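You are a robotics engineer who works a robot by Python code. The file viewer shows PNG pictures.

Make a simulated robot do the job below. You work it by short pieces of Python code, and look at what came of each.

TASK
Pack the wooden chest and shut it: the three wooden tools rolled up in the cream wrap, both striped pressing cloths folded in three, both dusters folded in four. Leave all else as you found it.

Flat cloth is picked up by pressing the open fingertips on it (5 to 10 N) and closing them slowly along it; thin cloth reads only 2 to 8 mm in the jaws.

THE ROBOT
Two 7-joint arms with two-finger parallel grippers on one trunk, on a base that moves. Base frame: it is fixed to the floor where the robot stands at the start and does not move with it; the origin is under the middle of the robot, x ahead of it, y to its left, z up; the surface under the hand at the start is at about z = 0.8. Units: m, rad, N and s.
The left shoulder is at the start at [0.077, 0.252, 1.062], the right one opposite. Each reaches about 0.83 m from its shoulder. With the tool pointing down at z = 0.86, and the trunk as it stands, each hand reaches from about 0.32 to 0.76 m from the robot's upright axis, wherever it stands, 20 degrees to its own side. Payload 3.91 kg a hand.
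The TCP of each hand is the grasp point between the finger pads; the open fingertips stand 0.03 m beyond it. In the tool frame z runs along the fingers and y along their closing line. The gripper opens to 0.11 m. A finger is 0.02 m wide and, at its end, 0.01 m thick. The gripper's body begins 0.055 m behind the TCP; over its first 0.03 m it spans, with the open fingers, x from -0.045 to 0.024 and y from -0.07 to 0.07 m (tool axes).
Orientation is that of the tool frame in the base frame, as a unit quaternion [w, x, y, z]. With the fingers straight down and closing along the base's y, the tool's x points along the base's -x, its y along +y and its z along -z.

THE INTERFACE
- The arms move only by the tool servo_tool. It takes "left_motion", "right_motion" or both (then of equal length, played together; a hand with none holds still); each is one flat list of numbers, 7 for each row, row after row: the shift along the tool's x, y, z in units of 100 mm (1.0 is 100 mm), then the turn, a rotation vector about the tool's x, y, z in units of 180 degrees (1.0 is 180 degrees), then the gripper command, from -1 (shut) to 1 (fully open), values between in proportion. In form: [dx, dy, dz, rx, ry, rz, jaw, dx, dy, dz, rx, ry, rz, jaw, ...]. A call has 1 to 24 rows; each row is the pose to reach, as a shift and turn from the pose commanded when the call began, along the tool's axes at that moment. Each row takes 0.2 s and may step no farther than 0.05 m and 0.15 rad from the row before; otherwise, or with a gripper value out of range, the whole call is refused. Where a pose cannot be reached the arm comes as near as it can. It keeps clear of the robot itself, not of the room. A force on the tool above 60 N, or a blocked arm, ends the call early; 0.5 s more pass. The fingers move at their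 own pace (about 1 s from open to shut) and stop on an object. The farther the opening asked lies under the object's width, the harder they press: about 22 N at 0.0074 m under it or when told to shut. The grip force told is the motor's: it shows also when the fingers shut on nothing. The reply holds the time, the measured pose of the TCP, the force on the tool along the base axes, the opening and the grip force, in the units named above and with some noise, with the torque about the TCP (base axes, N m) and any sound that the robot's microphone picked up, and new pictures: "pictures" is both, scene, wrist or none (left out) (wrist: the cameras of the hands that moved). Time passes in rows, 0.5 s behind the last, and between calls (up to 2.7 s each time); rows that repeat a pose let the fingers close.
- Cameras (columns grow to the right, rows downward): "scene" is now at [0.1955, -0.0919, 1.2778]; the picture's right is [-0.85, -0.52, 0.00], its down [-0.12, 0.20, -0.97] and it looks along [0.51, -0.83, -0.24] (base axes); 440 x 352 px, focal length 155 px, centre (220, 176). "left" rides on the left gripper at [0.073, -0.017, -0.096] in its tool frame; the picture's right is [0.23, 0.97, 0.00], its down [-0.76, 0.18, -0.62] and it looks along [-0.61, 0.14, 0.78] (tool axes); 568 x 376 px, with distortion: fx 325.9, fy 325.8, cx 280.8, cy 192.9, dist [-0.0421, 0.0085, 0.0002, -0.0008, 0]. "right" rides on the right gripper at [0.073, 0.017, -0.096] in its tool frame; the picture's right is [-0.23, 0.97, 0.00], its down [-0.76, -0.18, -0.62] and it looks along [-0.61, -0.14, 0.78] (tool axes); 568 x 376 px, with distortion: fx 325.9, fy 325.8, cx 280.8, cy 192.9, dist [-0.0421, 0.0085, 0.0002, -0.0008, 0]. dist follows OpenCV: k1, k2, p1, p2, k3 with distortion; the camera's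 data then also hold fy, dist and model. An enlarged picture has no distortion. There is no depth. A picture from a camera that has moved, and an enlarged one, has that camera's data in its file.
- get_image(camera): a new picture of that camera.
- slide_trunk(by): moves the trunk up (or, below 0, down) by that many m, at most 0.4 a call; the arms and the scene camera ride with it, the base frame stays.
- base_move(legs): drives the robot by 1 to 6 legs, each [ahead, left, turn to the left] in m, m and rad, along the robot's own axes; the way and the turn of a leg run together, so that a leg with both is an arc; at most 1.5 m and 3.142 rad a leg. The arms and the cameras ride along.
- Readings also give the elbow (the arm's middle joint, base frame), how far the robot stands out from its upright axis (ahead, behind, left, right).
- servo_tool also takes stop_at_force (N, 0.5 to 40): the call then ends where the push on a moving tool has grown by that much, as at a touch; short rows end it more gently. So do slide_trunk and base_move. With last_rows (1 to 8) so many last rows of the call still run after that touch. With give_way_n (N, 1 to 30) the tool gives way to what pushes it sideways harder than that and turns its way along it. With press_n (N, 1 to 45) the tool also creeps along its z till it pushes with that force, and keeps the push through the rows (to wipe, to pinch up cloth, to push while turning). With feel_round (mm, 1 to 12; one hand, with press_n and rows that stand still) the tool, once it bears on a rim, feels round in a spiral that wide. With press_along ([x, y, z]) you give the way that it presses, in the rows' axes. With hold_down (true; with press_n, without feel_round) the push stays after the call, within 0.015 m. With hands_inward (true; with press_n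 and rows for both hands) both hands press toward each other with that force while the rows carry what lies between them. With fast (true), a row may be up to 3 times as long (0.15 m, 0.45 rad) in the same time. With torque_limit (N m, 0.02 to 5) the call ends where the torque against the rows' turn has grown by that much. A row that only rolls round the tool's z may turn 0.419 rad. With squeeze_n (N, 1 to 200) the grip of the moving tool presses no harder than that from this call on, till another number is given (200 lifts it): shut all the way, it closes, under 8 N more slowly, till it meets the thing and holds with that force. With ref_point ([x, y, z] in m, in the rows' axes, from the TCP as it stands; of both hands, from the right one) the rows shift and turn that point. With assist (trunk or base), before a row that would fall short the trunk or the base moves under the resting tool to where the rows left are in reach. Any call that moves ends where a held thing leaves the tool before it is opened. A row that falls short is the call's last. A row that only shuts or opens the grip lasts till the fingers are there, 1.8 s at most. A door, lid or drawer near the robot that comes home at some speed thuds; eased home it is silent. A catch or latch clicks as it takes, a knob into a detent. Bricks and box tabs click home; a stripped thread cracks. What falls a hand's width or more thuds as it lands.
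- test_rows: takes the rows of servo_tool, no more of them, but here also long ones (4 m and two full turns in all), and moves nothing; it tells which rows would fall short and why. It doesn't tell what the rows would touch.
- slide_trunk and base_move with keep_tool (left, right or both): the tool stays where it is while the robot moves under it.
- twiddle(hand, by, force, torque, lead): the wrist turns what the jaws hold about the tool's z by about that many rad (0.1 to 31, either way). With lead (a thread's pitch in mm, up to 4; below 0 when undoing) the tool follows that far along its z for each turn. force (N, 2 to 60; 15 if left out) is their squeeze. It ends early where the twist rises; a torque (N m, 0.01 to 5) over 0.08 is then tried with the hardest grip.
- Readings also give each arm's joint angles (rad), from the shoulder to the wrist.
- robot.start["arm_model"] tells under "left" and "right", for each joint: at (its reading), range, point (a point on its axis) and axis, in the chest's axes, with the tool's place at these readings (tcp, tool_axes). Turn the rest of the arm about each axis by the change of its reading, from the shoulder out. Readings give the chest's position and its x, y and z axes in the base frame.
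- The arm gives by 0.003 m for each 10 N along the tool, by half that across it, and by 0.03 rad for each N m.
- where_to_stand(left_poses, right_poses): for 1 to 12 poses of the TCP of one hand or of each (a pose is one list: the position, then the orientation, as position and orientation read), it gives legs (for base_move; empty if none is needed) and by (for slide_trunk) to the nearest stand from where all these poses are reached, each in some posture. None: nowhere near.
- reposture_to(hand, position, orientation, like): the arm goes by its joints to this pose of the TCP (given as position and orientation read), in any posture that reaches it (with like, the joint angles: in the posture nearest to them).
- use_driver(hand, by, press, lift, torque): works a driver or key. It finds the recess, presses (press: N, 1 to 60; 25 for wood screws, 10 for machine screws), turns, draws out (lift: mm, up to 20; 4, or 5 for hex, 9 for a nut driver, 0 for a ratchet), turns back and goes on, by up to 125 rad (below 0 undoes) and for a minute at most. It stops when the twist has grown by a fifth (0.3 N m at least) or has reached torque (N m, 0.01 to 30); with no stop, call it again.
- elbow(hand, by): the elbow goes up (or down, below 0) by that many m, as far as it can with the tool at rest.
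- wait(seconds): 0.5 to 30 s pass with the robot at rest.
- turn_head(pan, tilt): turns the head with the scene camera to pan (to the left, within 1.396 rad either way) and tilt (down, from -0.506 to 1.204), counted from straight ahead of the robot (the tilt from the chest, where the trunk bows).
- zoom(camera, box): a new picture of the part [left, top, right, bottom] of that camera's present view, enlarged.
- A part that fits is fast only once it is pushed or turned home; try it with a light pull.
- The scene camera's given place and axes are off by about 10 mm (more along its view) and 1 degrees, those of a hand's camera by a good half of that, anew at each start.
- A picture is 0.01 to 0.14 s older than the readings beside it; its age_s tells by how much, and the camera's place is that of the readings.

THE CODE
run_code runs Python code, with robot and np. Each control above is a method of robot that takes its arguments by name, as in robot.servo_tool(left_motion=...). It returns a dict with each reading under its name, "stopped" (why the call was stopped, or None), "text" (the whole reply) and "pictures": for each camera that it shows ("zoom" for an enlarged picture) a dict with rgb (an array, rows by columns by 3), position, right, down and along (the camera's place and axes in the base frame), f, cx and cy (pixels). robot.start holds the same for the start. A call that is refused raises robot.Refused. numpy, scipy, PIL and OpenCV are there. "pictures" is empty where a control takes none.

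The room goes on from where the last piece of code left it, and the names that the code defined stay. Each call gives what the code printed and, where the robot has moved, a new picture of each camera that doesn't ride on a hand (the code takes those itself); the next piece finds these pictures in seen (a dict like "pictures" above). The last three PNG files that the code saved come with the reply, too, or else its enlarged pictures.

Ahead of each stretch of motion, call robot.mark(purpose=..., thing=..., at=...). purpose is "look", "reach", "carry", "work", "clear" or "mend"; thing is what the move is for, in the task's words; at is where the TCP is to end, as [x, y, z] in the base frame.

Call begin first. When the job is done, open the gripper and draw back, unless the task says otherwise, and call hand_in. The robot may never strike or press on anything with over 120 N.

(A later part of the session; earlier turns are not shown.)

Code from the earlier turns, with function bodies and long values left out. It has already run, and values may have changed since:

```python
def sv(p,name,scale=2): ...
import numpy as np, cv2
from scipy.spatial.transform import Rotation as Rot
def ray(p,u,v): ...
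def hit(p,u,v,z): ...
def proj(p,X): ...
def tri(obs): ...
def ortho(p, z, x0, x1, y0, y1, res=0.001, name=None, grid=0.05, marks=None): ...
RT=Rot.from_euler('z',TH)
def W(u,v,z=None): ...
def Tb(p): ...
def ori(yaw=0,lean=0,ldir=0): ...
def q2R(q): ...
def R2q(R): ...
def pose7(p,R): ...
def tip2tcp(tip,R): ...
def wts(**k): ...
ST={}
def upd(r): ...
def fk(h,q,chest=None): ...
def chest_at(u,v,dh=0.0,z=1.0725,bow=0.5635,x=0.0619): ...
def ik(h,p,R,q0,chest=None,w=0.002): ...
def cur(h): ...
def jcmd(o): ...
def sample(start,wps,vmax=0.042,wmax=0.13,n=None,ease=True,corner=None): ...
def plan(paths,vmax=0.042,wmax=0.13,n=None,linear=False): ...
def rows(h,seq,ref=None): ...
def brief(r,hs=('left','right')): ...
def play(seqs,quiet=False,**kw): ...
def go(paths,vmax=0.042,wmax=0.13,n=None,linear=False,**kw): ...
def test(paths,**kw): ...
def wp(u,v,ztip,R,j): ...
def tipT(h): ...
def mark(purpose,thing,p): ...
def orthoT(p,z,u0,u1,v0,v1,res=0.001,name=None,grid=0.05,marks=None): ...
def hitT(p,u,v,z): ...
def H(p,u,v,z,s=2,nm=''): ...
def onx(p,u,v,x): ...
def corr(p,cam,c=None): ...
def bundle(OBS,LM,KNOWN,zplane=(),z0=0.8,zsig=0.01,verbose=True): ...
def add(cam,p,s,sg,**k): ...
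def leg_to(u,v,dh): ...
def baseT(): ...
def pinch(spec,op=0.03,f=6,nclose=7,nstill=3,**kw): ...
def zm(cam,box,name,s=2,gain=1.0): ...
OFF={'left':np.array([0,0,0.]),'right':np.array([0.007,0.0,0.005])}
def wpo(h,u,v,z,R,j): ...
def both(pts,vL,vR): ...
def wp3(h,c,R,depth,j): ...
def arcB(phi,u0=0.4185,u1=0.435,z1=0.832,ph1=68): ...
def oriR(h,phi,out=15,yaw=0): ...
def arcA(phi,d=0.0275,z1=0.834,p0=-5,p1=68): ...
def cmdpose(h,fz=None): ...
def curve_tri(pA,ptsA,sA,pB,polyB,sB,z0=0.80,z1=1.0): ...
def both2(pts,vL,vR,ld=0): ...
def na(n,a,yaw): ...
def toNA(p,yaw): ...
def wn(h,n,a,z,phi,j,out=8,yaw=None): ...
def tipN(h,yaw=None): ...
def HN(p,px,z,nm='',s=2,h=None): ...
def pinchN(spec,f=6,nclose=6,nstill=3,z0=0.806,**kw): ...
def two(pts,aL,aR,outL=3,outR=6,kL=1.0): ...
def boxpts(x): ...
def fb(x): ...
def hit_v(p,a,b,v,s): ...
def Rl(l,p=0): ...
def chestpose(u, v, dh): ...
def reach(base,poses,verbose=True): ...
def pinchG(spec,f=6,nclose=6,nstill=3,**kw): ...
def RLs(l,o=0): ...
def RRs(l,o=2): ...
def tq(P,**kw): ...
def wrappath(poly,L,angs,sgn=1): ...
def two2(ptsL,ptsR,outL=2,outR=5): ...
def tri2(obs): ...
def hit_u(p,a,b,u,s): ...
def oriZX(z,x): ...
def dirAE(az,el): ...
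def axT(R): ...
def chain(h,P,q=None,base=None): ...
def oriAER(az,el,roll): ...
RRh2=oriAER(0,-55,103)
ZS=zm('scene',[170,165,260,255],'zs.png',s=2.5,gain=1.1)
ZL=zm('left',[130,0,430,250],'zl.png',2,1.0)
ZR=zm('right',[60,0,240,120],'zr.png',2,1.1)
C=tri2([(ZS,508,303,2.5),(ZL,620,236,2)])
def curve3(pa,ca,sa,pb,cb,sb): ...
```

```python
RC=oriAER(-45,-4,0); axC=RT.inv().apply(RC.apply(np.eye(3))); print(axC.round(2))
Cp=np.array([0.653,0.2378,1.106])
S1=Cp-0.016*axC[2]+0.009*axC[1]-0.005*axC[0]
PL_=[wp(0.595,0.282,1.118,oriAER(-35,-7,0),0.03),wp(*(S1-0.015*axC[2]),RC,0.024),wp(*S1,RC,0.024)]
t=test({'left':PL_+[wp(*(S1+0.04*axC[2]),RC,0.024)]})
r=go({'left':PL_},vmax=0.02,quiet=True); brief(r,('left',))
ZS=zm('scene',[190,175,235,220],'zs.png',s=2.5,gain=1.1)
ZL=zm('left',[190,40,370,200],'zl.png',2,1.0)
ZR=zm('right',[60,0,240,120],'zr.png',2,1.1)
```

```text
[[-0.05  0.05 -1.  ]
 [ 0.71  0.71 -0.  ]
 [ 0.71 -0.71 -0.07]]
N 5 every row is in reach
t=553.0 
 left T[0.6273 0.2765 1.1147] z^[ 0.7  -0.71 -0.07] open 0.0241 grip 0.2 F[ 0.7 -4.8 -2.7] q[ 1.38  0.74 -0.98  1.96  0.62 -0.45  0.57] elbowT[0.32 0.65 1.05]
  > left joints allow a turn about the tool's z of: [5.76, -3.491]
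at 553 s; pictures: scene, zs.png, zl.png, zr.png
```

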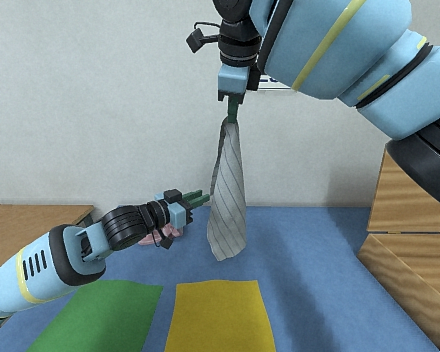

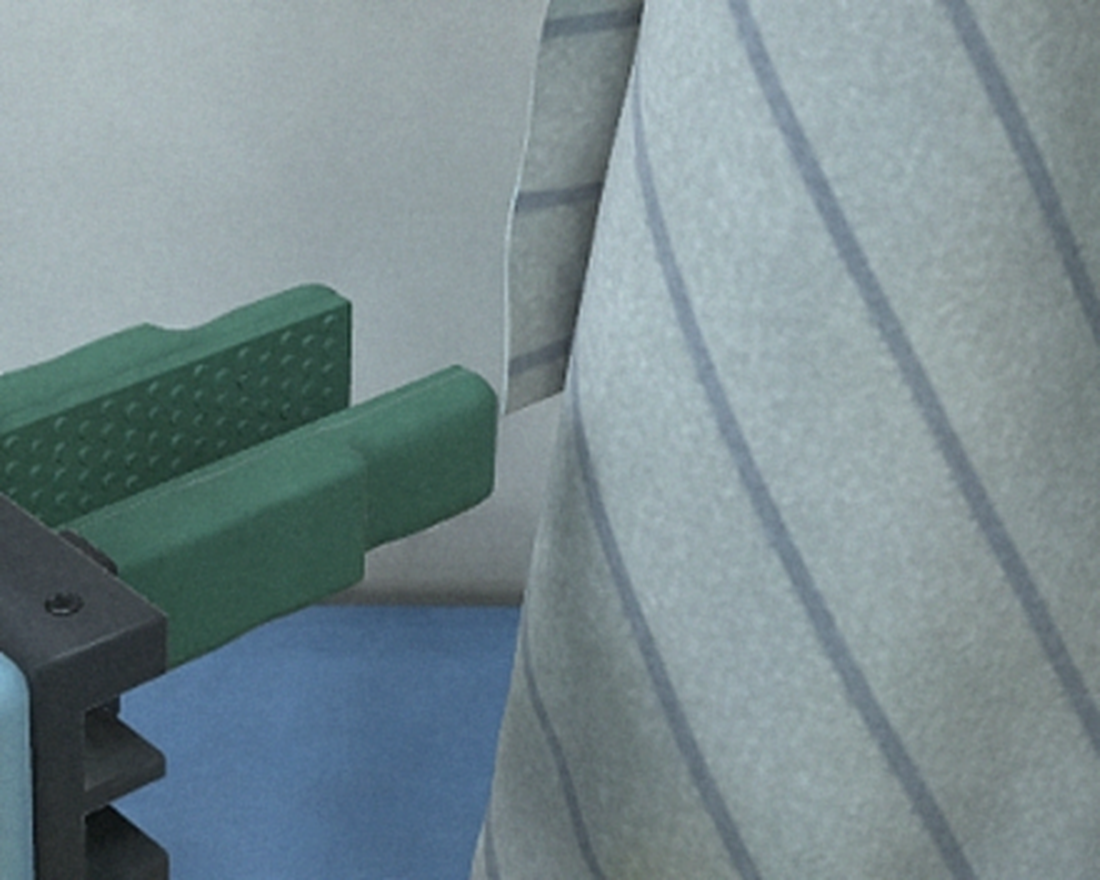

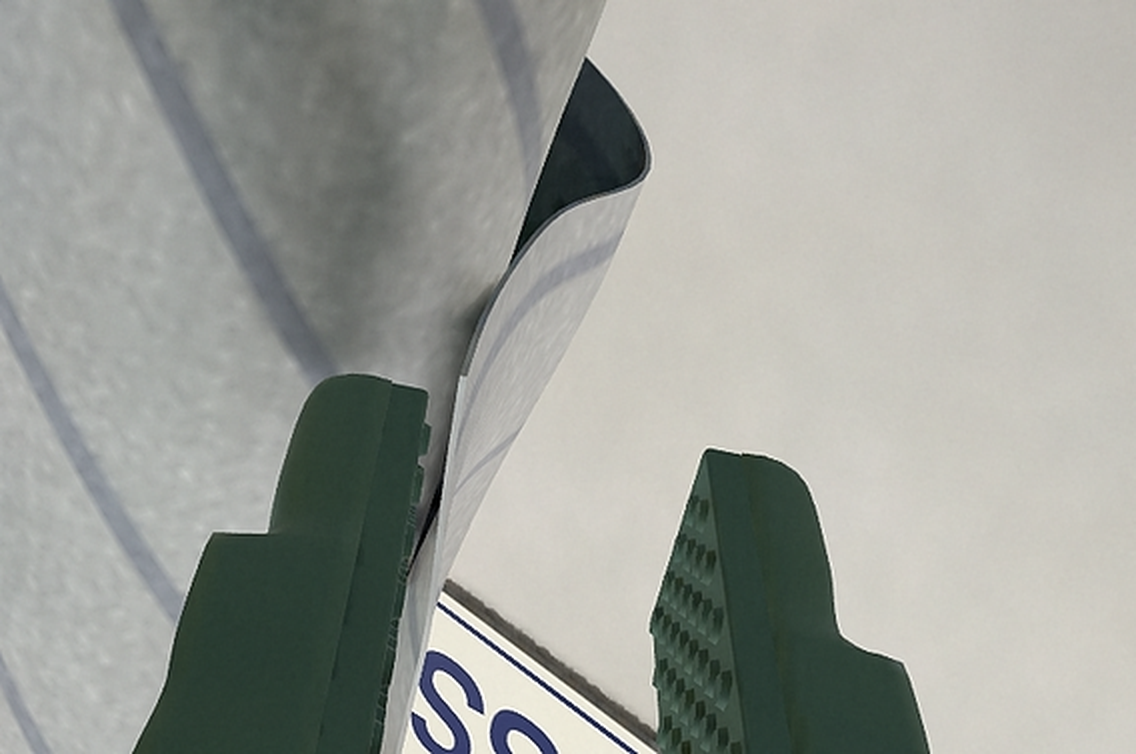

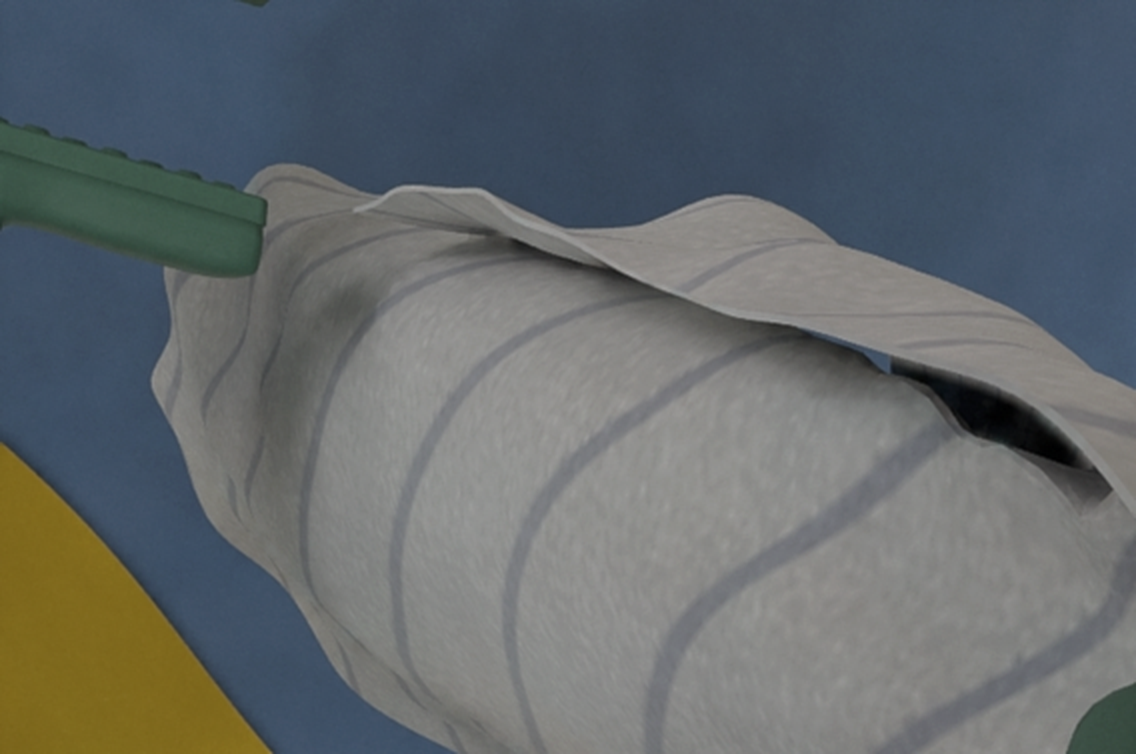

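```python
t=tipT('left'); Rm=Rot.from_quat(np.roll(ST['left_orientation'],-1)); axm=RT.inv().apply(Rm.apply(np.eye(3)))
Cx=tri2([(ZS,503,415,2.5),(ZL,463,376,2)]); print(Cx, axm@(Cx[0]-t))
Fx=tri2([(ZS,350,410,2.5),(ZL,708,449,2)]); print('far finger lower inner corner',Fx, axm@(Fx[0]-t))
Fx=tri2([(ZS,350,303,2.5),(ZL,650,622,2)]); print('far finger upper inner corner',Fx, axm@(Fx[0]-t))
```

```text
(array([0.6501, 0.2405, 1.1066]), [0.001, 0.001]) [ 0.00522217 -0.00916018  0.01210324]
far finger lower inner corner (array([0.6569, 0.2657, 1.103 ]), [0.0005, 0.0005]) [ 0.00979775  0.01339088 -0.00073241]
far finger upper inner corner (array([0.6571, 0.2649, 1.1226]), [0.0006, 0.0006]) [-0.00980689  0.01305327 -0.00135224]
at 553 s; pictures: none, as the robot has not moved
```

```python
def tp(dx,dy,dz): return t+dx*axm[0]+dy*axm[1]+dz*axm[2]
seq=[wp(*tp(-0.001,-0.002,0.005),RC,0.024),wp(*tp(-0.001,-0.002,0.013),RC,0.024),wp(*tp(-0.001,-0.001,0.022),RC,0.024),wp(*tp(-0.001,0.0,0.032),RC,0.024),wp(*tp(-0.001,-0.002,0.033),RC,0.016),wp(*tp(-0.001,-0.005,0.033),RC,0.006),wp(*tp(-0.001,-0.007,0.033),RC,0.0),wp(*tp(-0.001,-0.007,0.033),RC,0.0)]
r=play({'left':seq},quiet=True); brief(r,('left',))
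ZS=zm('scene',[190,175,235,220],'zs.png',s=2.5,gain=1.1)
ZL=zm('left',[190,40,370,200],'zl.png',2,1.0)
ZR=zm('right',[60,0,240,120],'zr.png',2,1.1)
```

```text
t=554.8 
 left T[0.645  0.2477 1.1134] z^[ 0.71 -0.7  -0.08] open 0.0017 grip 21.9 F[ 0.7 -4.5 -3.1] q[ 1.41  0.64 -1.    1.87  0.58 -0.48  0.59] elbowT[0.34 0.62 1.04]
  > left joints allow a turn about the tool's z of: [5.934, -3.491]
at 557 s; pictures: scene, zs.png, zl.png, zr.png
```

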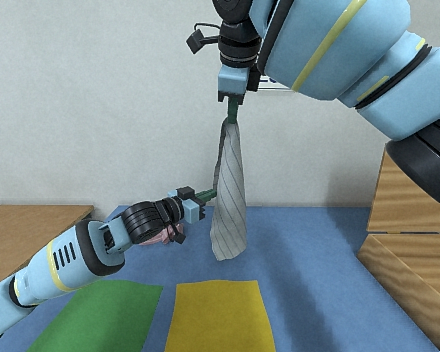

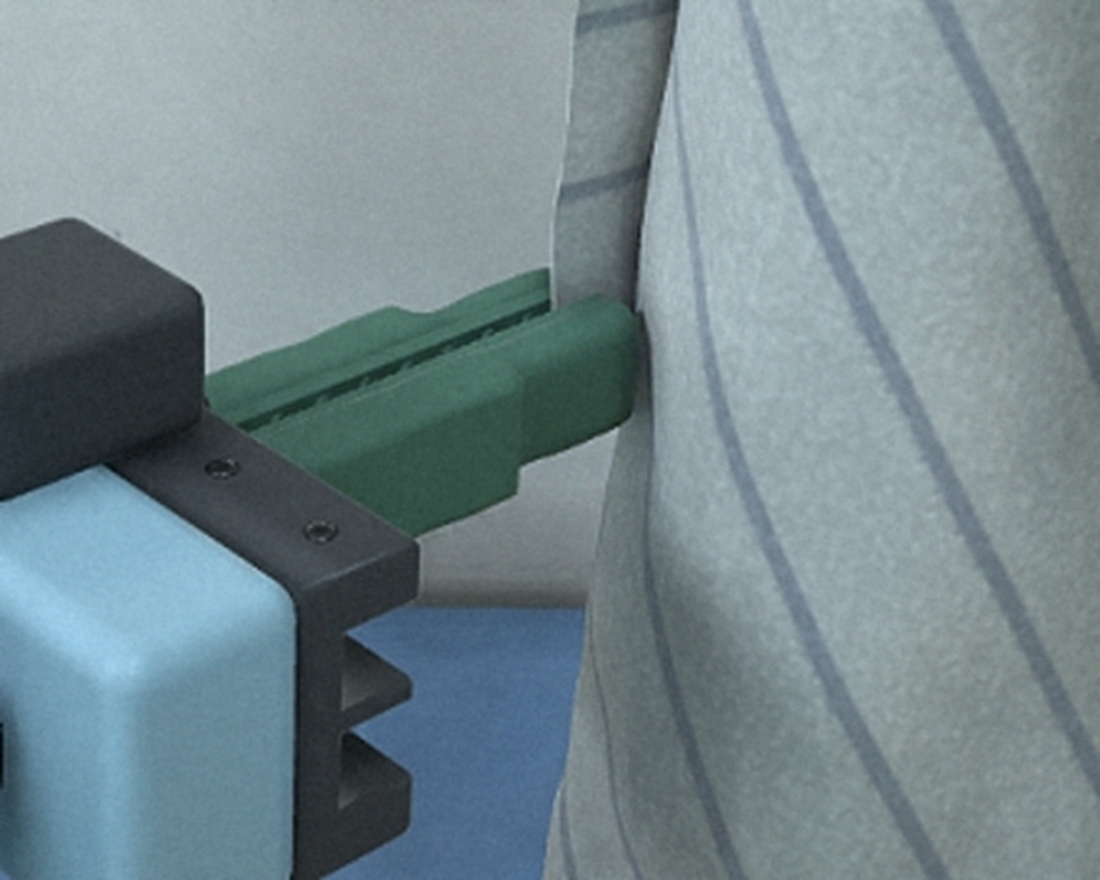

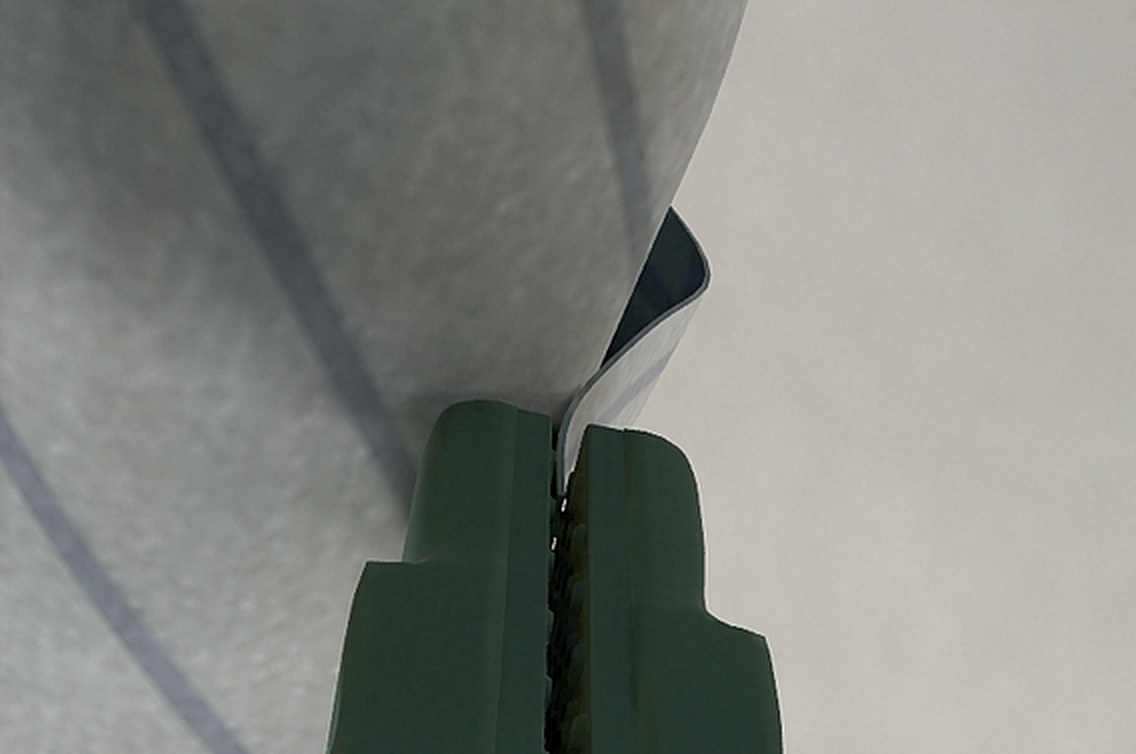

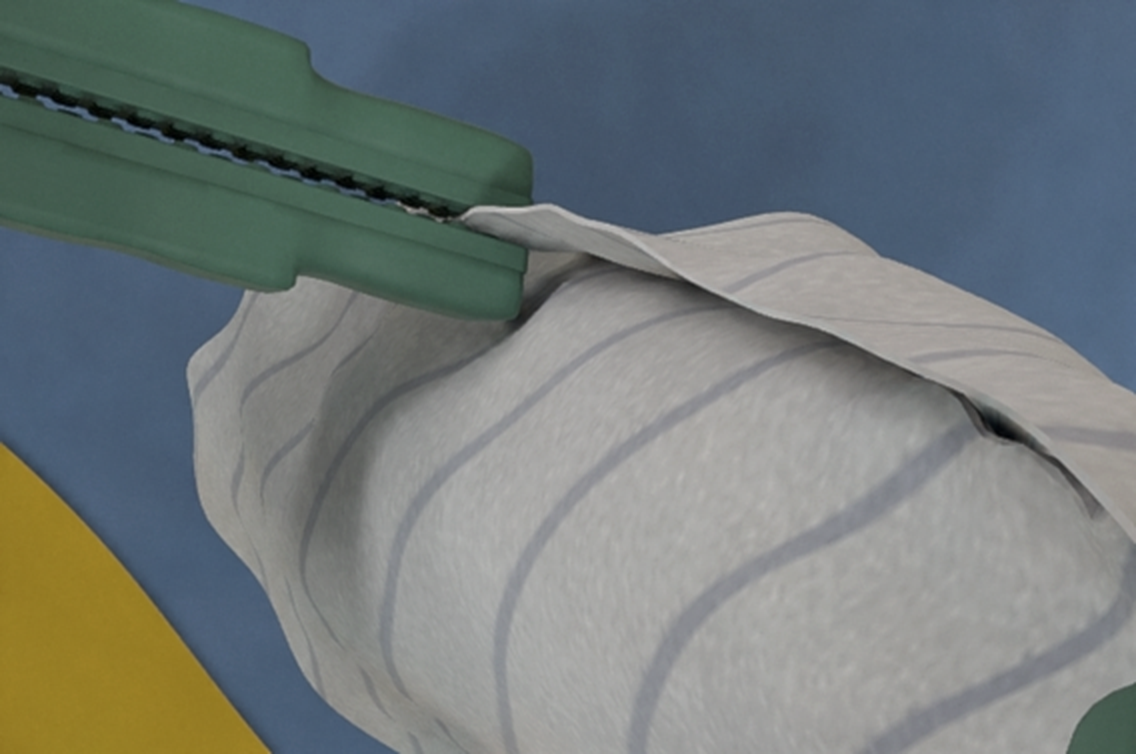

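```python
Rz180=Rot.from_euler('z',np.pi)
def oriI(h,phi,out,yaw=0): return oriR(h,phi,out,yaw)*Rz180
RL=oriR('left',30,13); RR=oriI('right',30,33)
print(axT(RL)); print(axT(RR))
tl=tipT('left'); tr=tipT('right'); print(tl,tr,np.linalg.norm(tl-tr))
from scipy.spatial.transform import Slerp
def sl(Ra,Rb,k): return Slerp([0,1],Rot.concatenate([Ra,Rb]))(k)
RL0=RC; RR0=RRh2
PL_=[];PR_=[]
for k in (0.2,0.4,0.6,0.8,1.0):
    pr=tr+(np.array([0.62,0.085,1.33])-tr)*k
    a=np.radians(12+78*k); d=0.222+0.003*k
    pl=pr+np.array([0.01*(1-k),d*np.sin(a),-d*np.cos(a)])
    PL_.append(wp(*pl,sl(RL0,RL,k),0)); PR_.append(wp(*pr,sl(RR0,RR,k),0))
t=test({'left':PL_,'right':PR_},vmax=0.03,wmax=0.11)
if 'every row' in t['text']:
    mark('work','grey striped pressing cloth',PL_[-1][0])
    r=go({'left':PL_,'right':PR_},vmax=0.03,wmax=0.11,quiet=True); brief(r)
```

```text
[[ 0.11  0.97 -0.19]
 [ 0.87  0.    0.5 ]
 [ 0.49 -0.22 -0.84]]
[[-0.27  0.84  0.47]
 [ 0.87 -0.    0.5 ]
 [ 0.42  0.54 -0.73]]
[0.66621458 0.22663286 1.11108802] [0.65465532 0.17933216 1.33424536] 0.22840790224186514
N 13 every row is in reach
t=560.1 
 left T[0.6041 0.3167 1.3546] z^[ 0.49 -0.23 -0.84] open 0.0017 grip 22.3 F[-0.7 -2.3  0.4] q[ 2.53  0.45 -1.37  1.3   1.7  -1.61 -0.7 ] elbowT[0.35 0.57 1.35]
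 right T[0.6077 0.0682 1.3523] z^[ 0.42  0.55 -0.73] open 0.0017 grip 22.0 F[0.1 0.  0.4] q[ 2.17  0.46 -0.82  1.34  1.55 -1.67  2.37] elbowT[ 0.39 -0.18  1.26]
  > left joints allow a turn about the tool's z of: [2.269, -3.665]
  > right joints allow a turn about the tool's z of: [0.524, -5.236]
at 560 s; pictures: scene
```

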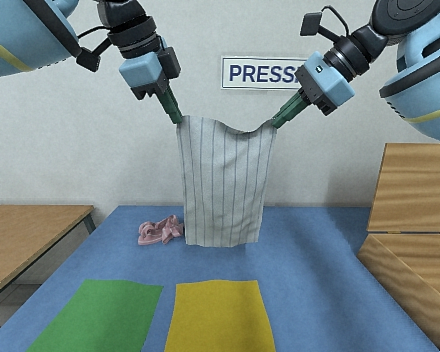

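```python
ZS=zm('scene',[130,100,310,270],'zs.png',s=3,gain=1.1)
ZL=zm('left',[0,0,568,376],'zl.png',2,1.0)
ZR=zm('right',[0,0,568,376],'zr.png',2,1.1)
```

```text
at 562 s; pictures: zs.png, zl.png, zr.png
```

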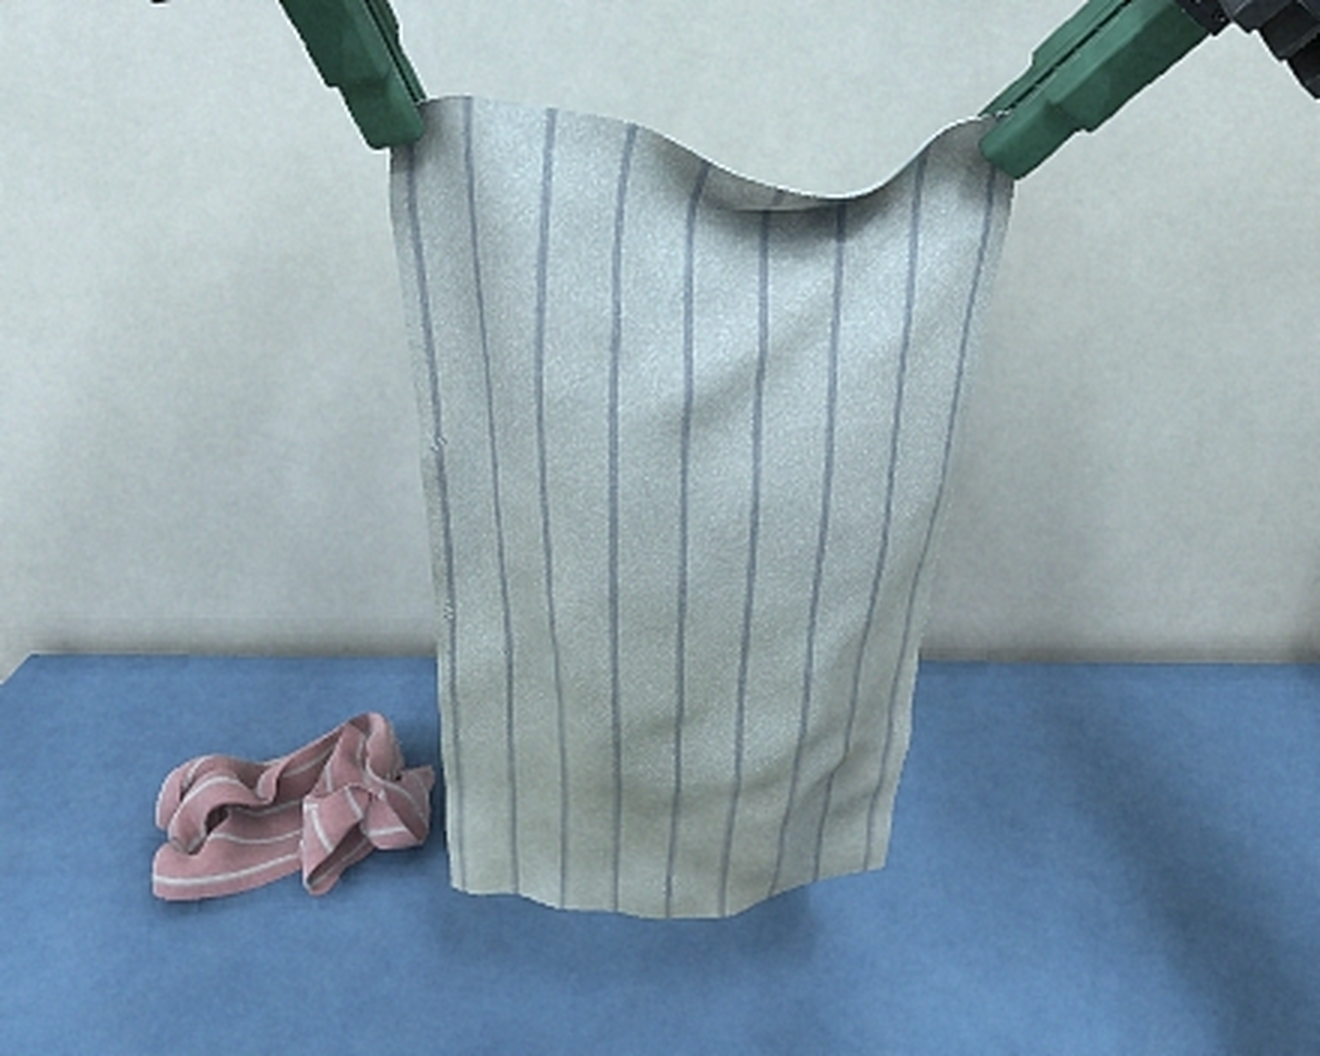

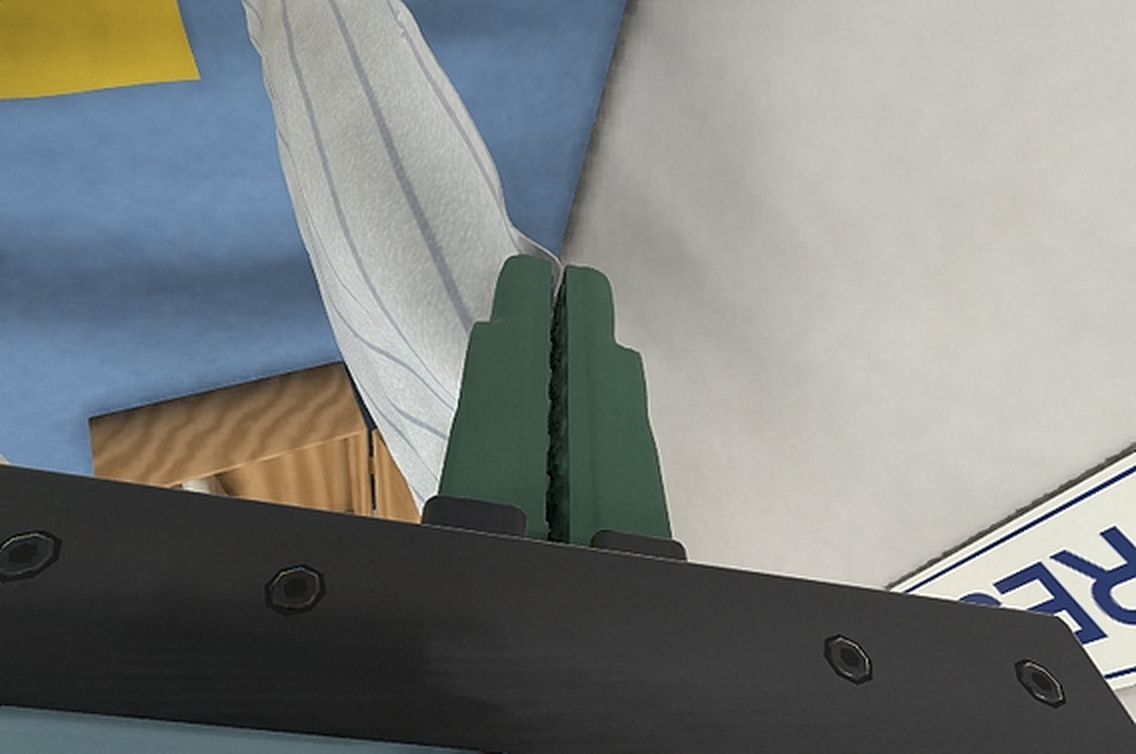

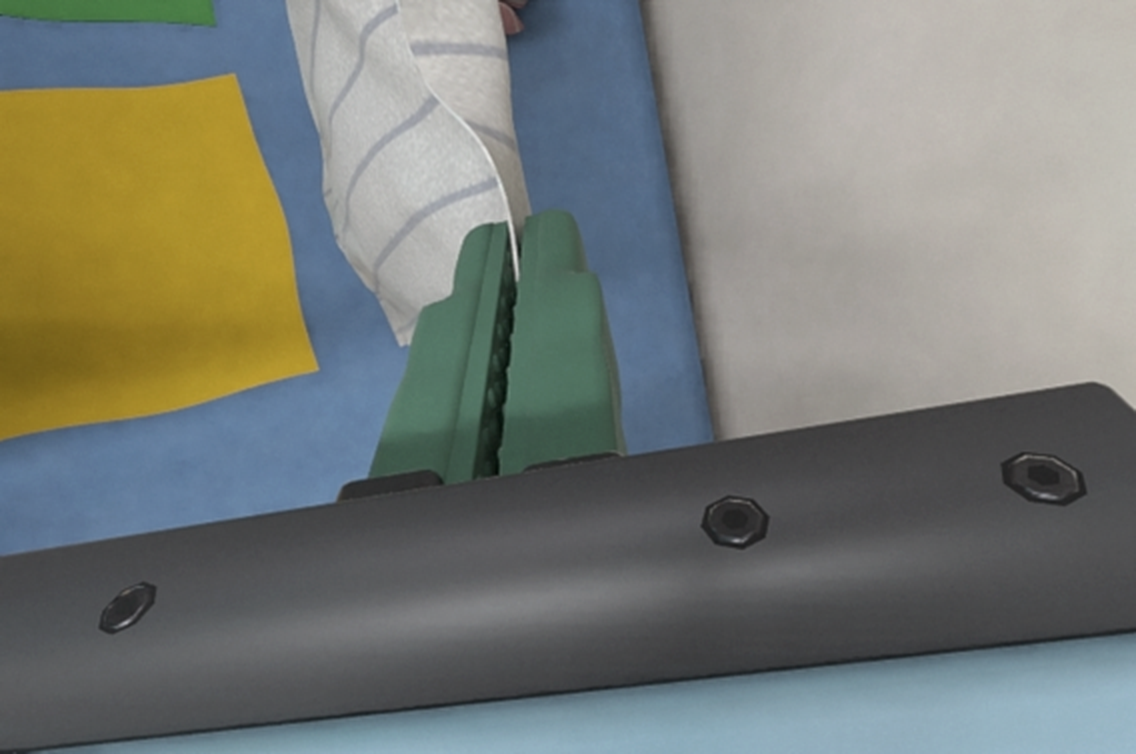

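```python
for u in (0.62,0.64):
    print(u)
    for nm,px in [('BL',(453,886)),('Bmid',(690,917)),('BR',(885,866)),('TL',(425,101)),('Lside',(390,155)),('TR',(1000,113)),('Rside',(1013,185)),('sag',(840,197))]: print(' ',nm,hit_u(ZS,*px,u,3))
print('BR',tri2([(ZS,885,866,3),(ZR,400,345,2)]))
print(tipT('left'),tipT('right'))
```

```text
0.62
  BL [0.62   0.3193 0.9406]
  Bmid [0.62   0.1905 0.92  ]
  BR [0.62   0.0882 0.9615]
  TL [0.62   0.2991 1.3382]
  Lside [0.62   0.3137 1.3193]
  TR [0.62   0.0917 1.3379]
  Rside [0.62   0.0826 1.3129]
  sag [0.62   0.1464 1.3073]
0.64
  BL [0.64   0.3251 0.9174]
  Bmid [0.64   0.1894 0.8957]
  BR [0.64   0.0815 0.9394]
  TL [0.64   0.3038 1.3365]
  Lside [0.64   0.3191 1.3166]
  TR [0.64   0.0852 1.3362]
  Rside [0.64   0.0756 1.3098]
  sag [0.64   0.1428 1.3039]
BR (array([0.6498, 0.0816, 0.9303]), [0.0033, 0.0033])
[0.61881288 0.30994483 1.32934557] [0.62017003 0.08459683 1.33051902]
at 562 s; pictures: none, as the robot has not moved
```

```python
def sim2d(path,L=0.40,c=0.018,mu=0.5,ds=0.005,speed=0.12,phi=20,snap=None):
    n=int(round(L/ds))+1; g=9.81; Bq=g*c**3; EA=1500.; dt=6e-5
    path=np.array(path,float); X=np.c_[np.full(n,path[0,0]),path[0,1]-ds*np.arange(n)]; V=np.zeros_like(X)
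    seg=np.linalg.norm(np.diff(path,axis=0),axis=1); T=np.r_[0,np.cumsum(seg/speed+0.0)]; out=[]; k=1
    d0=np.array([np.sin(np.radians(phi)),-np.cos(np.radians(phi))])
    steps=int((T[-1]+0.4)/dt)
    for i in range(steps):
        t=i*dt
        if i%10==0: p=np.array([np.interp(t,T,path[:,0]),np.interp(t,T,path[:,1])])
        X[0]=p; 
        E=X[1:]-X[:-1]; l=np.sqrt((E*E).sum(1))[:,None]; f=EA*(l/ds-1)*E/l/ds
        A=np.zeros_like(X); A[:-1]+=f; A[1:]-=f
        K=(X[2:]-2*X[1:-1]+X[:-2])*(Bq/ds**4); A[2:]-=K; A[1:-1]+=2*K; A[:-2]-=K
        A[:,1]-=g; A-=4*V
        D=V[1:]-V[:-1]; A[:-1]+=300*D; A[1:]-=300*D
        V+=A*dt
        con=(X[:,1]+V[:,1]*dt)<0
        if con.any():
            jn=-(X[con,1]/dt+V[con,1]); V[con,1]+=jn
            vx=V[con,0]; V[con,0]=np.sign(vx)*np.maximum(abs(vx)-mu*jn,0)
        V[0]=0; X+=V*dt
        if k<len(T) and t>=T[k]: out.append(X.copy()); k+=1
    out.append(X.copy()); return out
import time
from PIL import Image, ImageDraw
def draw2d(res,name):
    im=Image.new('RGB',(1200,300*len(res)),'white'); d=ImageDraw.Draw(im)
    for j,out in enumerate(res):
        for u in np.arange(0.45,0.71,0.01): d.line([((u-0.45)*4500,300*j+280),((u-0.45)*4500,300*j+(270 if round(u*100)%5 else 250))],fill='gray')
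        for i,X in enumerate(out):
            d.line([((x-0.45)*4500,300*j+280-z*4500) for x,z in X if z<0.06],fill=['red','orange','green','blue','purple','brown','black','black','black','black','black'][i],width=1 if i<len(out)-1 else 2)
    im.save(name)
def folds(X):
    x=X[::-1,0]; s=np.arange(len(x))*0.005; dx=np.sign(np.diff(x)); idx=[i for i in range(1,len(dx)) if dx[i]!=dx[i-1] and X[::-1][i,1]<0.03]
    return 'end %.3f'%x[0], [(round(x[i],3),round(s[i],3)) for i in idx]
path=[(0.655,0.41),(0.645,0.39),(0.61,0.36),(0.53,0.275),(0.66,0.145),(0.535,0.02)]
t0=time.time(); res=[sim2d(path,c=c) for c in (0.012,0.02)]; print(time.time()-t0)
for o in res: print(folds(o[-1]))
draw2d(res,'sim.png')
```

```text
11.19284176826477
('end 0.655', [(np.float64(0.625), np.float64(0.03)), (np.float64(0.642), np.float64(0.05)), (np.float64(0.538), np.float64(0.16)), (np.float64(0.649), np.float64(0.275))])
('end 0.656', [(np.float64(0.52), np.float64(0.14)), (np.float64(0.642), np.float64(0.275))])
at 562 s; pictures: sim.png
```

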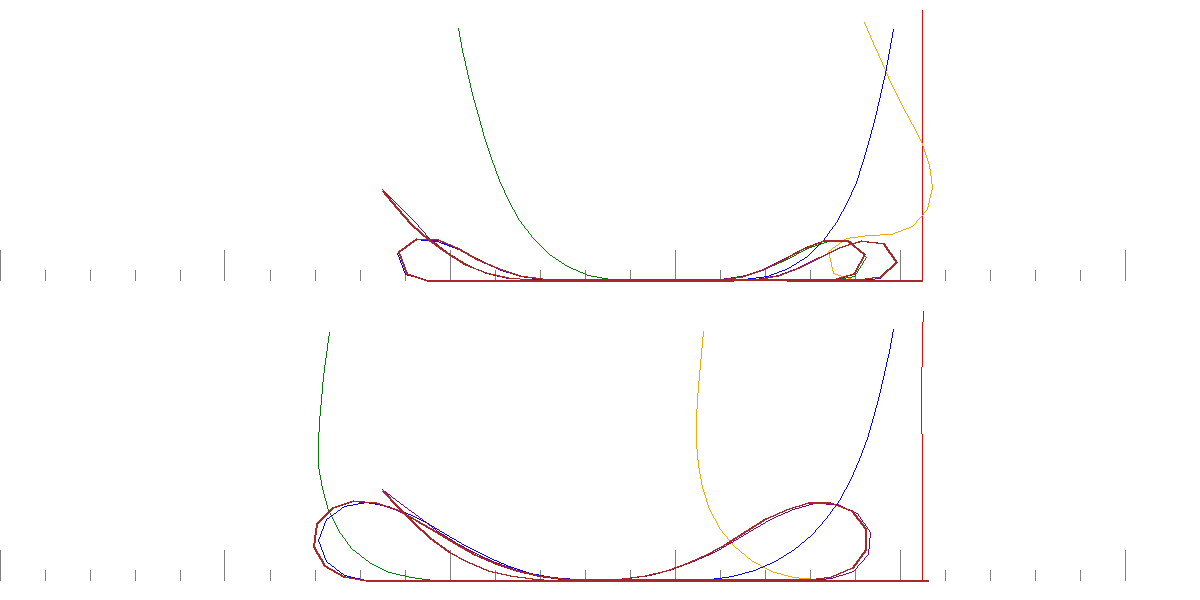

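```python
vL,vR=-0.450,-0.684
def HP(u,z,phi,outL=-8,outR=28,j=0,dR=(0,0,0)):
    return wpo('left',u,vL,z,oriR('left',phi,outL),j), wpo('right',u+dR[0],vR+dR[1],z+dR[2],oriI('right',phi,outR),j)
keys=[(0.655,1.36,42),(0.665,1.21,35),(0.53,1.085,25),(0.668,0.955,22),(0.535,0.835,20)]
for base in [(0.04,-0.37,-8),(0.035,-0.40,-14)]:
    print(base)
    chain('left',[HP(*k)[0] for k in keys],base=base); chain('right',[HP(*k)[1] for k in keys],base=base)
```

```text
(0.04, -0.37, -8)
left [ 2.66 -0.17 -1.62  0.67  1.44 -1.71 -0.63] 0.0 elb [ 0.36 -0.25  1.38] wr [ 0.51 -0.48  1.52]
left [ 2.46 -0.02 -1.68  1.06  1.44 -1.63 -0.36] 0.0 elb [ 0.41 -0.2   1.33] wr [ 0.54 -0.48  1.39]
left [ 2.36  0.08 -1.69  1.63  1.54 -1.65  0.11] 0.0 elb [ 0.43 -0.17  1.3 ] wr [ 0.44 -0.48  1.28]
left [ 2.09 -0.02 -1.85  1.09  1.4  -1.39 -0.26] 0.0 elb [ 0.45 -0.21  1.21] wr [ 0.59 -0.48  1.16]
left [ 1.94  0.02 -1.96  1.53  1.22 -1.37  0.21] 0.0 elb [ 0.45 -0.19  1.16] wr [ 0.46 -0.48  1.04]
right [ 2.26  0.49 -0.81  0.9   1.51 -1.63  1.74] 0.0 elb [ 0.32 -0.8   1.29] wr [ 0.53 -0.79  1.51]
right [ 1.95  0.61 -0.83  1.19  1.53 -1.52  1.82] 0.0 elb [ 0.32 -0.84  1.19] wr [ 0.56 -0.79  1.37]
right [ 1.62  1.   -0.84  1.83  1.67 -1.42  2.09] 0.0 elb [ 0.21 -0.92  1.13] wr [ 0.45 -0.79  1.27]
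right [ 1.6   0.63 -0.98  1.15  1.54 -1.3   1.71] 0.0 elb [ 0.3  -0.84  1.09] wr [ 0.6  -0.79  1.14]
right [ 1.24  0.95 -1.03  1.67  1.5  -1.03  1.86] 0.0 elb [ 0.19 -0.9   1.05] wr [ 0.48 -0.79  1.02]
(0.035, -0.4, -14)
left [ 2.67  0.11 -1.62  1.01  1.42 -1.77 -0.5 ] 0.0 elb [ 0.4  -0.22  1.39] wr [ 0.51 -0.48  1.52]
left [ 2.47  0.23 -1.68  1.31  1.41 -1.68 -0.28] 0.0 elb [ 0.44 -0.19  1.33] wr [ 0.54 -0.48  1.39]
left [ 2.37  0.3  -1.69  1.82  1.54 -1.69  0.18] 0.0 elb [ 0.46 -0.17  1.3 ] wr [ 0.44 -0.48  1.28]
left [ 2.11  0.24 -1.85  1.34  1.36 -1.42 -0.16] 0.0 elb [ 0.48 -0.2   1.22] wr [ 0.59 -0.48  1.16]
left [ 1.94  0.24 -1.95  1.72  1.16 -1.41  0.29] 0.0 elb [ 0.48 -0.2   1.16] wr [ 0.46 -0.48  1.04]
right [ 2.31  0.27 -0.84  0.72  1.51 -1.56  1.69] 0.0 elb [ 0.3  -0.79  1.3 ] wr [ 0.53 -0.79  1.51]
right [ 2.    0.39 -0.88  1.04  1.5  -1.48  1.79] 0.0 elb [ 0.31 -0.84  1.21] wr [ 0.56 -0.79  1.37]
right [ 1.68  0.76 -0.89  1.75  1.59 -1.45  2.12] 0.0 elb [ 0.22 -0.92  1.12] wr [ 0.45 -0.79  1.27]
right [ 1.66  0.39 -1.01  0.98  1.49 -1.3   1.68] 0.0 elb [ 0.3  -0.83  1.1 ] wr [ 0.6  -0.79  1.14]
right [ 1.3   0.72 -1.05  1.58  1.41 -1.11  1.89] 0.0 elb [ 0.19 -0.9   1.02] wr [ 0.48 -0.79  1.02]
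at 562 s; pictures: none, as the robot has not moved
```

```python
keys=[(0.655,1.36,42,12,35),(0.665,1.21,35,10,35),(0.53,1.085,22,4,30),(0.668,0.955,22,-1,28),(0.535,0.835,20,-10,26)]
for base in [(0.04,-0.33,-7)]:
    print(base)
    chain('left',[HP(*k)[0] for k in keys],base=base); chain('right',[HP(*k)[1] for k in keys],base=base)
lg=leg_to(0.04,-0.33,-7); print(lg)
print(ST['stands out'], baseT())
```

```text
(0.04, -0.33, -7)
left [ 2.61 -0.05 -1.48  0.85  1.51 -1.47 -0.58] 0.0 elb [ 0.38 -0.16  1.38] wr [ 0.51 -0.4   1.52]
left [ 2.41  0.05 -1.58  1.15  1.46 -1.39 -0.37] 0.0 elb [ 0.42 -0.14  1.32] wr [ 0.54 -0.41  1.39]
left [ 2.33  0.08 -1.64  1.6   1.54 -1.47  0.06] 0.0 elb [ 0.43 -0.13  1.29] wr [ 0.45 -0.43  1.29]
left [ 2.06 -0.09 -1.82  1.    1.42 -1.3  -0.31] 0.0 elb [ 0.44 -0.18  1.2 ] wr [ 0.59 -0.45  1.16]
left [ 1.93 -0.16 -1.98  1.32  1.3  -1.38  0.15] 0.0 elb [ 0.44 -0.2   1.15] wr [ 0.46 -0.49  1.04]
right [ 2.28  0.52 -0.75  0.72  1.58 -1.68  1.56] 0.0 elb [ 0.32 -0.77  1.29] wr [ 0.54 -0.81  1.5 ]
right [ 1.93  0.65 -0.75  1.04  1.63 -1.57  1.65] 0.0 elb [ 0.31 -0.8   1.19] wr [ 0.57 -0.81  1.36]
right [ 1.59  1.05 -0.78  1.72  1.76 -1.49  1.97] 0.0 elb [ 0.2  -0.88  1.13] wr [ 0.47 -0.79  1.27]
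right [ 1.59  0.68 -0.94  1.09  1.57 -1.34  1.62] 0.0 elb [ 0.3  -0.81  1.09] wr [ 0.6  -0.79  1.14]
right [ 1.22  1.02 -0.99  1.64  1.54 -1.04  1.78] 0.0 elb [ 0.18 -0.87  1.06] wr [ 0.47 -0.78  1.03]
[0.03302919782391704, -0.5219287970720652, -0.124941960595019]
[0.6, 0.28, 0.44, 0.46] (array([0.038, 0.193]), 0.2)
at 562 s; pictures: none, as the robot has not moved
```

```python
mark('carry','grey striped pressing cloth',W(0.63,-0.45,1.39))
RL=oriR('left',38,12); RR=oriI('right',38,38)
r=go({'left':[wp(0.635,0.305,1.368,RL,0)],'right':[wp(0.637,0.072,1.372,RR,0)]},vmax=0.015,quiet=True); brief(r)
r=upd(robot.base_move(legs=[lg])); print(r['stopped'],baseT()); brief(r)
r=upd(robot.turn_head(pan=-0.45,tilt=0.6))
PS=corr(r['pictures']['scene'],'scene'); sv(PS,'s.png',2.5)
print(tipT('left'),tipT('right'))
```

```text
t=562.9 
 left T[0.6168 0.3125 1.391 ] z^[ 0.6  -0.21 -0.77] open 0.0017 grip 22.2 F[-0.6 -2.3  0.8] q[ 2.57  0.42 -1.36  1.25  1.6  -1.56 -0.74] elbowT[0.35 0.56 1.36]
 right T[0.6225 0.0548 1.3907] z^[ 0.49  0.61 -0.62] open 0.0017 grip 22.5 F[-0.5 -0.3  0.6] q[ 2.19  0.46 -0.76  1.27  1.53 -1.59  2.22] elbowT[ 0.39 -0.19  1.26]
  > left joints allow a turn about the tool's z of: [2.269, -3.665]
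  > right joints allow a turn about the tool's z of: [0.698, -5.236]
None (array([ 0.038, -0.341]), -7.1)
t=568.7 
 left T[ 0.628  -0.2959  1.3909] z^[ 0.57 -0.29 -0.77] open 0.0017 grip 22.3 F[-1.  -2.5  0.8] q[ 2.57  0.42 -1.36  1.25  1.6  -1.56 -0.74] elbowT[ 0.39 -0.02  1.36]
 right T[ 0.6003 -0.5531  1.3902] z^[ 0.56  0.55 -0.62] open 0.0017 grip 22.2 F[-0.  -0.3  0.9] q[ 2.19  0.46 -0.76  1.28  1.53 -1.6   2.22] elbowT[ 0.34 -0.76  1.26]
[ 0.6448402  -0.30552719  1.3678633 ] [ 0.61674852 -0.53732526  1.37161398]
at 571 s; pictures: scene, s.png
```

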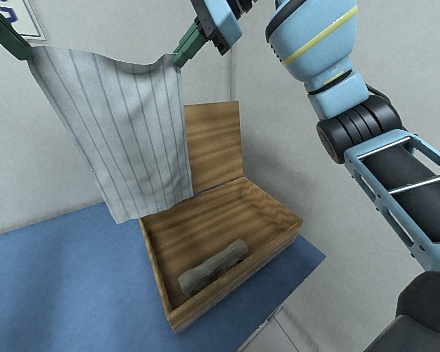

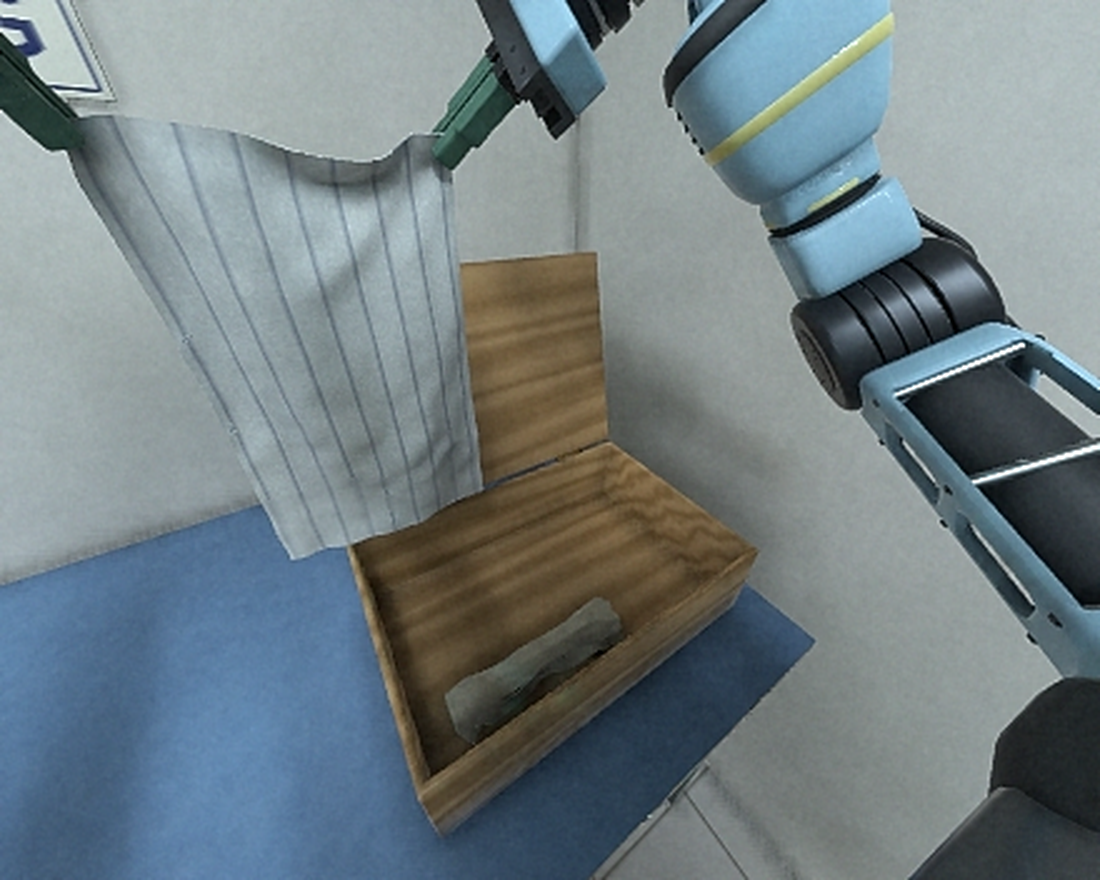

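```python
for nm,px,z in [('FLo',(421,795),0.93),('FRo',(759,551),0.93),('BRo',(611,441),0.93)]: H(PS,px[0],px[1],z,2.5,nm)
vL,vR=-0.450,-0.684
def HPs(keys,j=0):
    return {'left':[HP(*k,j=j)[0] for k in keys],'right':[HP(*k,j=j)[1] for k in keys]}
OFF['right']=np.array([0.005,0,0.003])
P={'left':[wp(0.645,-0.39,1.368,oriR('left',40,12,-3),0)]+[HP(0.648,1.355,42,12,36)[0],HP(0.650,1.30,39,12,36)[0],HP(0.652,1.24,36,11,36)[0]],
   'right':[wp(0.638,-0.623,1.371,oriI('right',40,37,-3),0)]+[HP(0.648,1.355,42,12,36)[1],HP(0.650,1.30,39,12,36)[1],HP(0.652,1.24,36,11,36)[1]]}
t=test(P,vmax=0.025)
if 'every row' in t['text']:
    mark('carry','grey striped pressing cloth',P['left'][-1][0])
    r=go(P,vmax=0.025,quiet=True); brief(r)
```

```text
FLo [ 0.3713 -0.3666  0.93  ]
FRo [ 0.3771 -0.837   0.93  ]
BRo [ 0.6908 -0.8339  0.93  ]
N 11 every row is in reach
t=573.3 
 left T[ 0.6353 -0.4433  1.2637] z^[ 0.58 -0.19 -0.79] open 0.0017 grip 21.7 F[-0.8 -2.   0.3] q[ 2.43  0.11 -1.51  1.22  1.44 -1.44 -0.37] elbowT[ 0.42 -0.13  1.33]
 right T[ 0.6426 -0.7015  1.2629] z^[ 0.48  0.59 -0.65] open 0.0017 grip 22.4 F[-0.2 -0.2  0.5] q[ 1.94  0.65 -0.7   1.1   1.62 -1.6   1.71] elbowT[ 0.31 -0.82  1.19]
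  > left joints allow a turn about the tool's z of: [2.618, -3.316]
  > right joints allow a turn about the tool's z of: [1.222, -4.712]
at 574 s; pictures: scene
```

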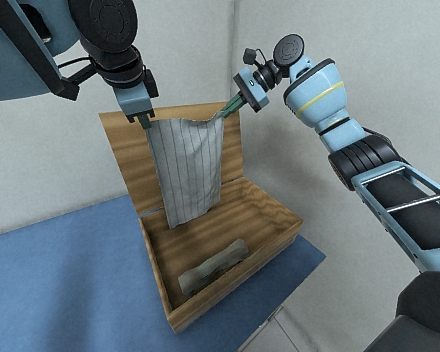

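```python
ZS=zm('scene',[135,150,295,290],'zs.png',s=3,gain=1.15)
ZL=zm('left',[0,0,568,376],'zl.png',2,1.0)
ZR=zm('right',[0,0,568,376],'zr.png',2,1.1)
```

```text
at 574 s; pictures: zs.png, zl.png, zr.png
```

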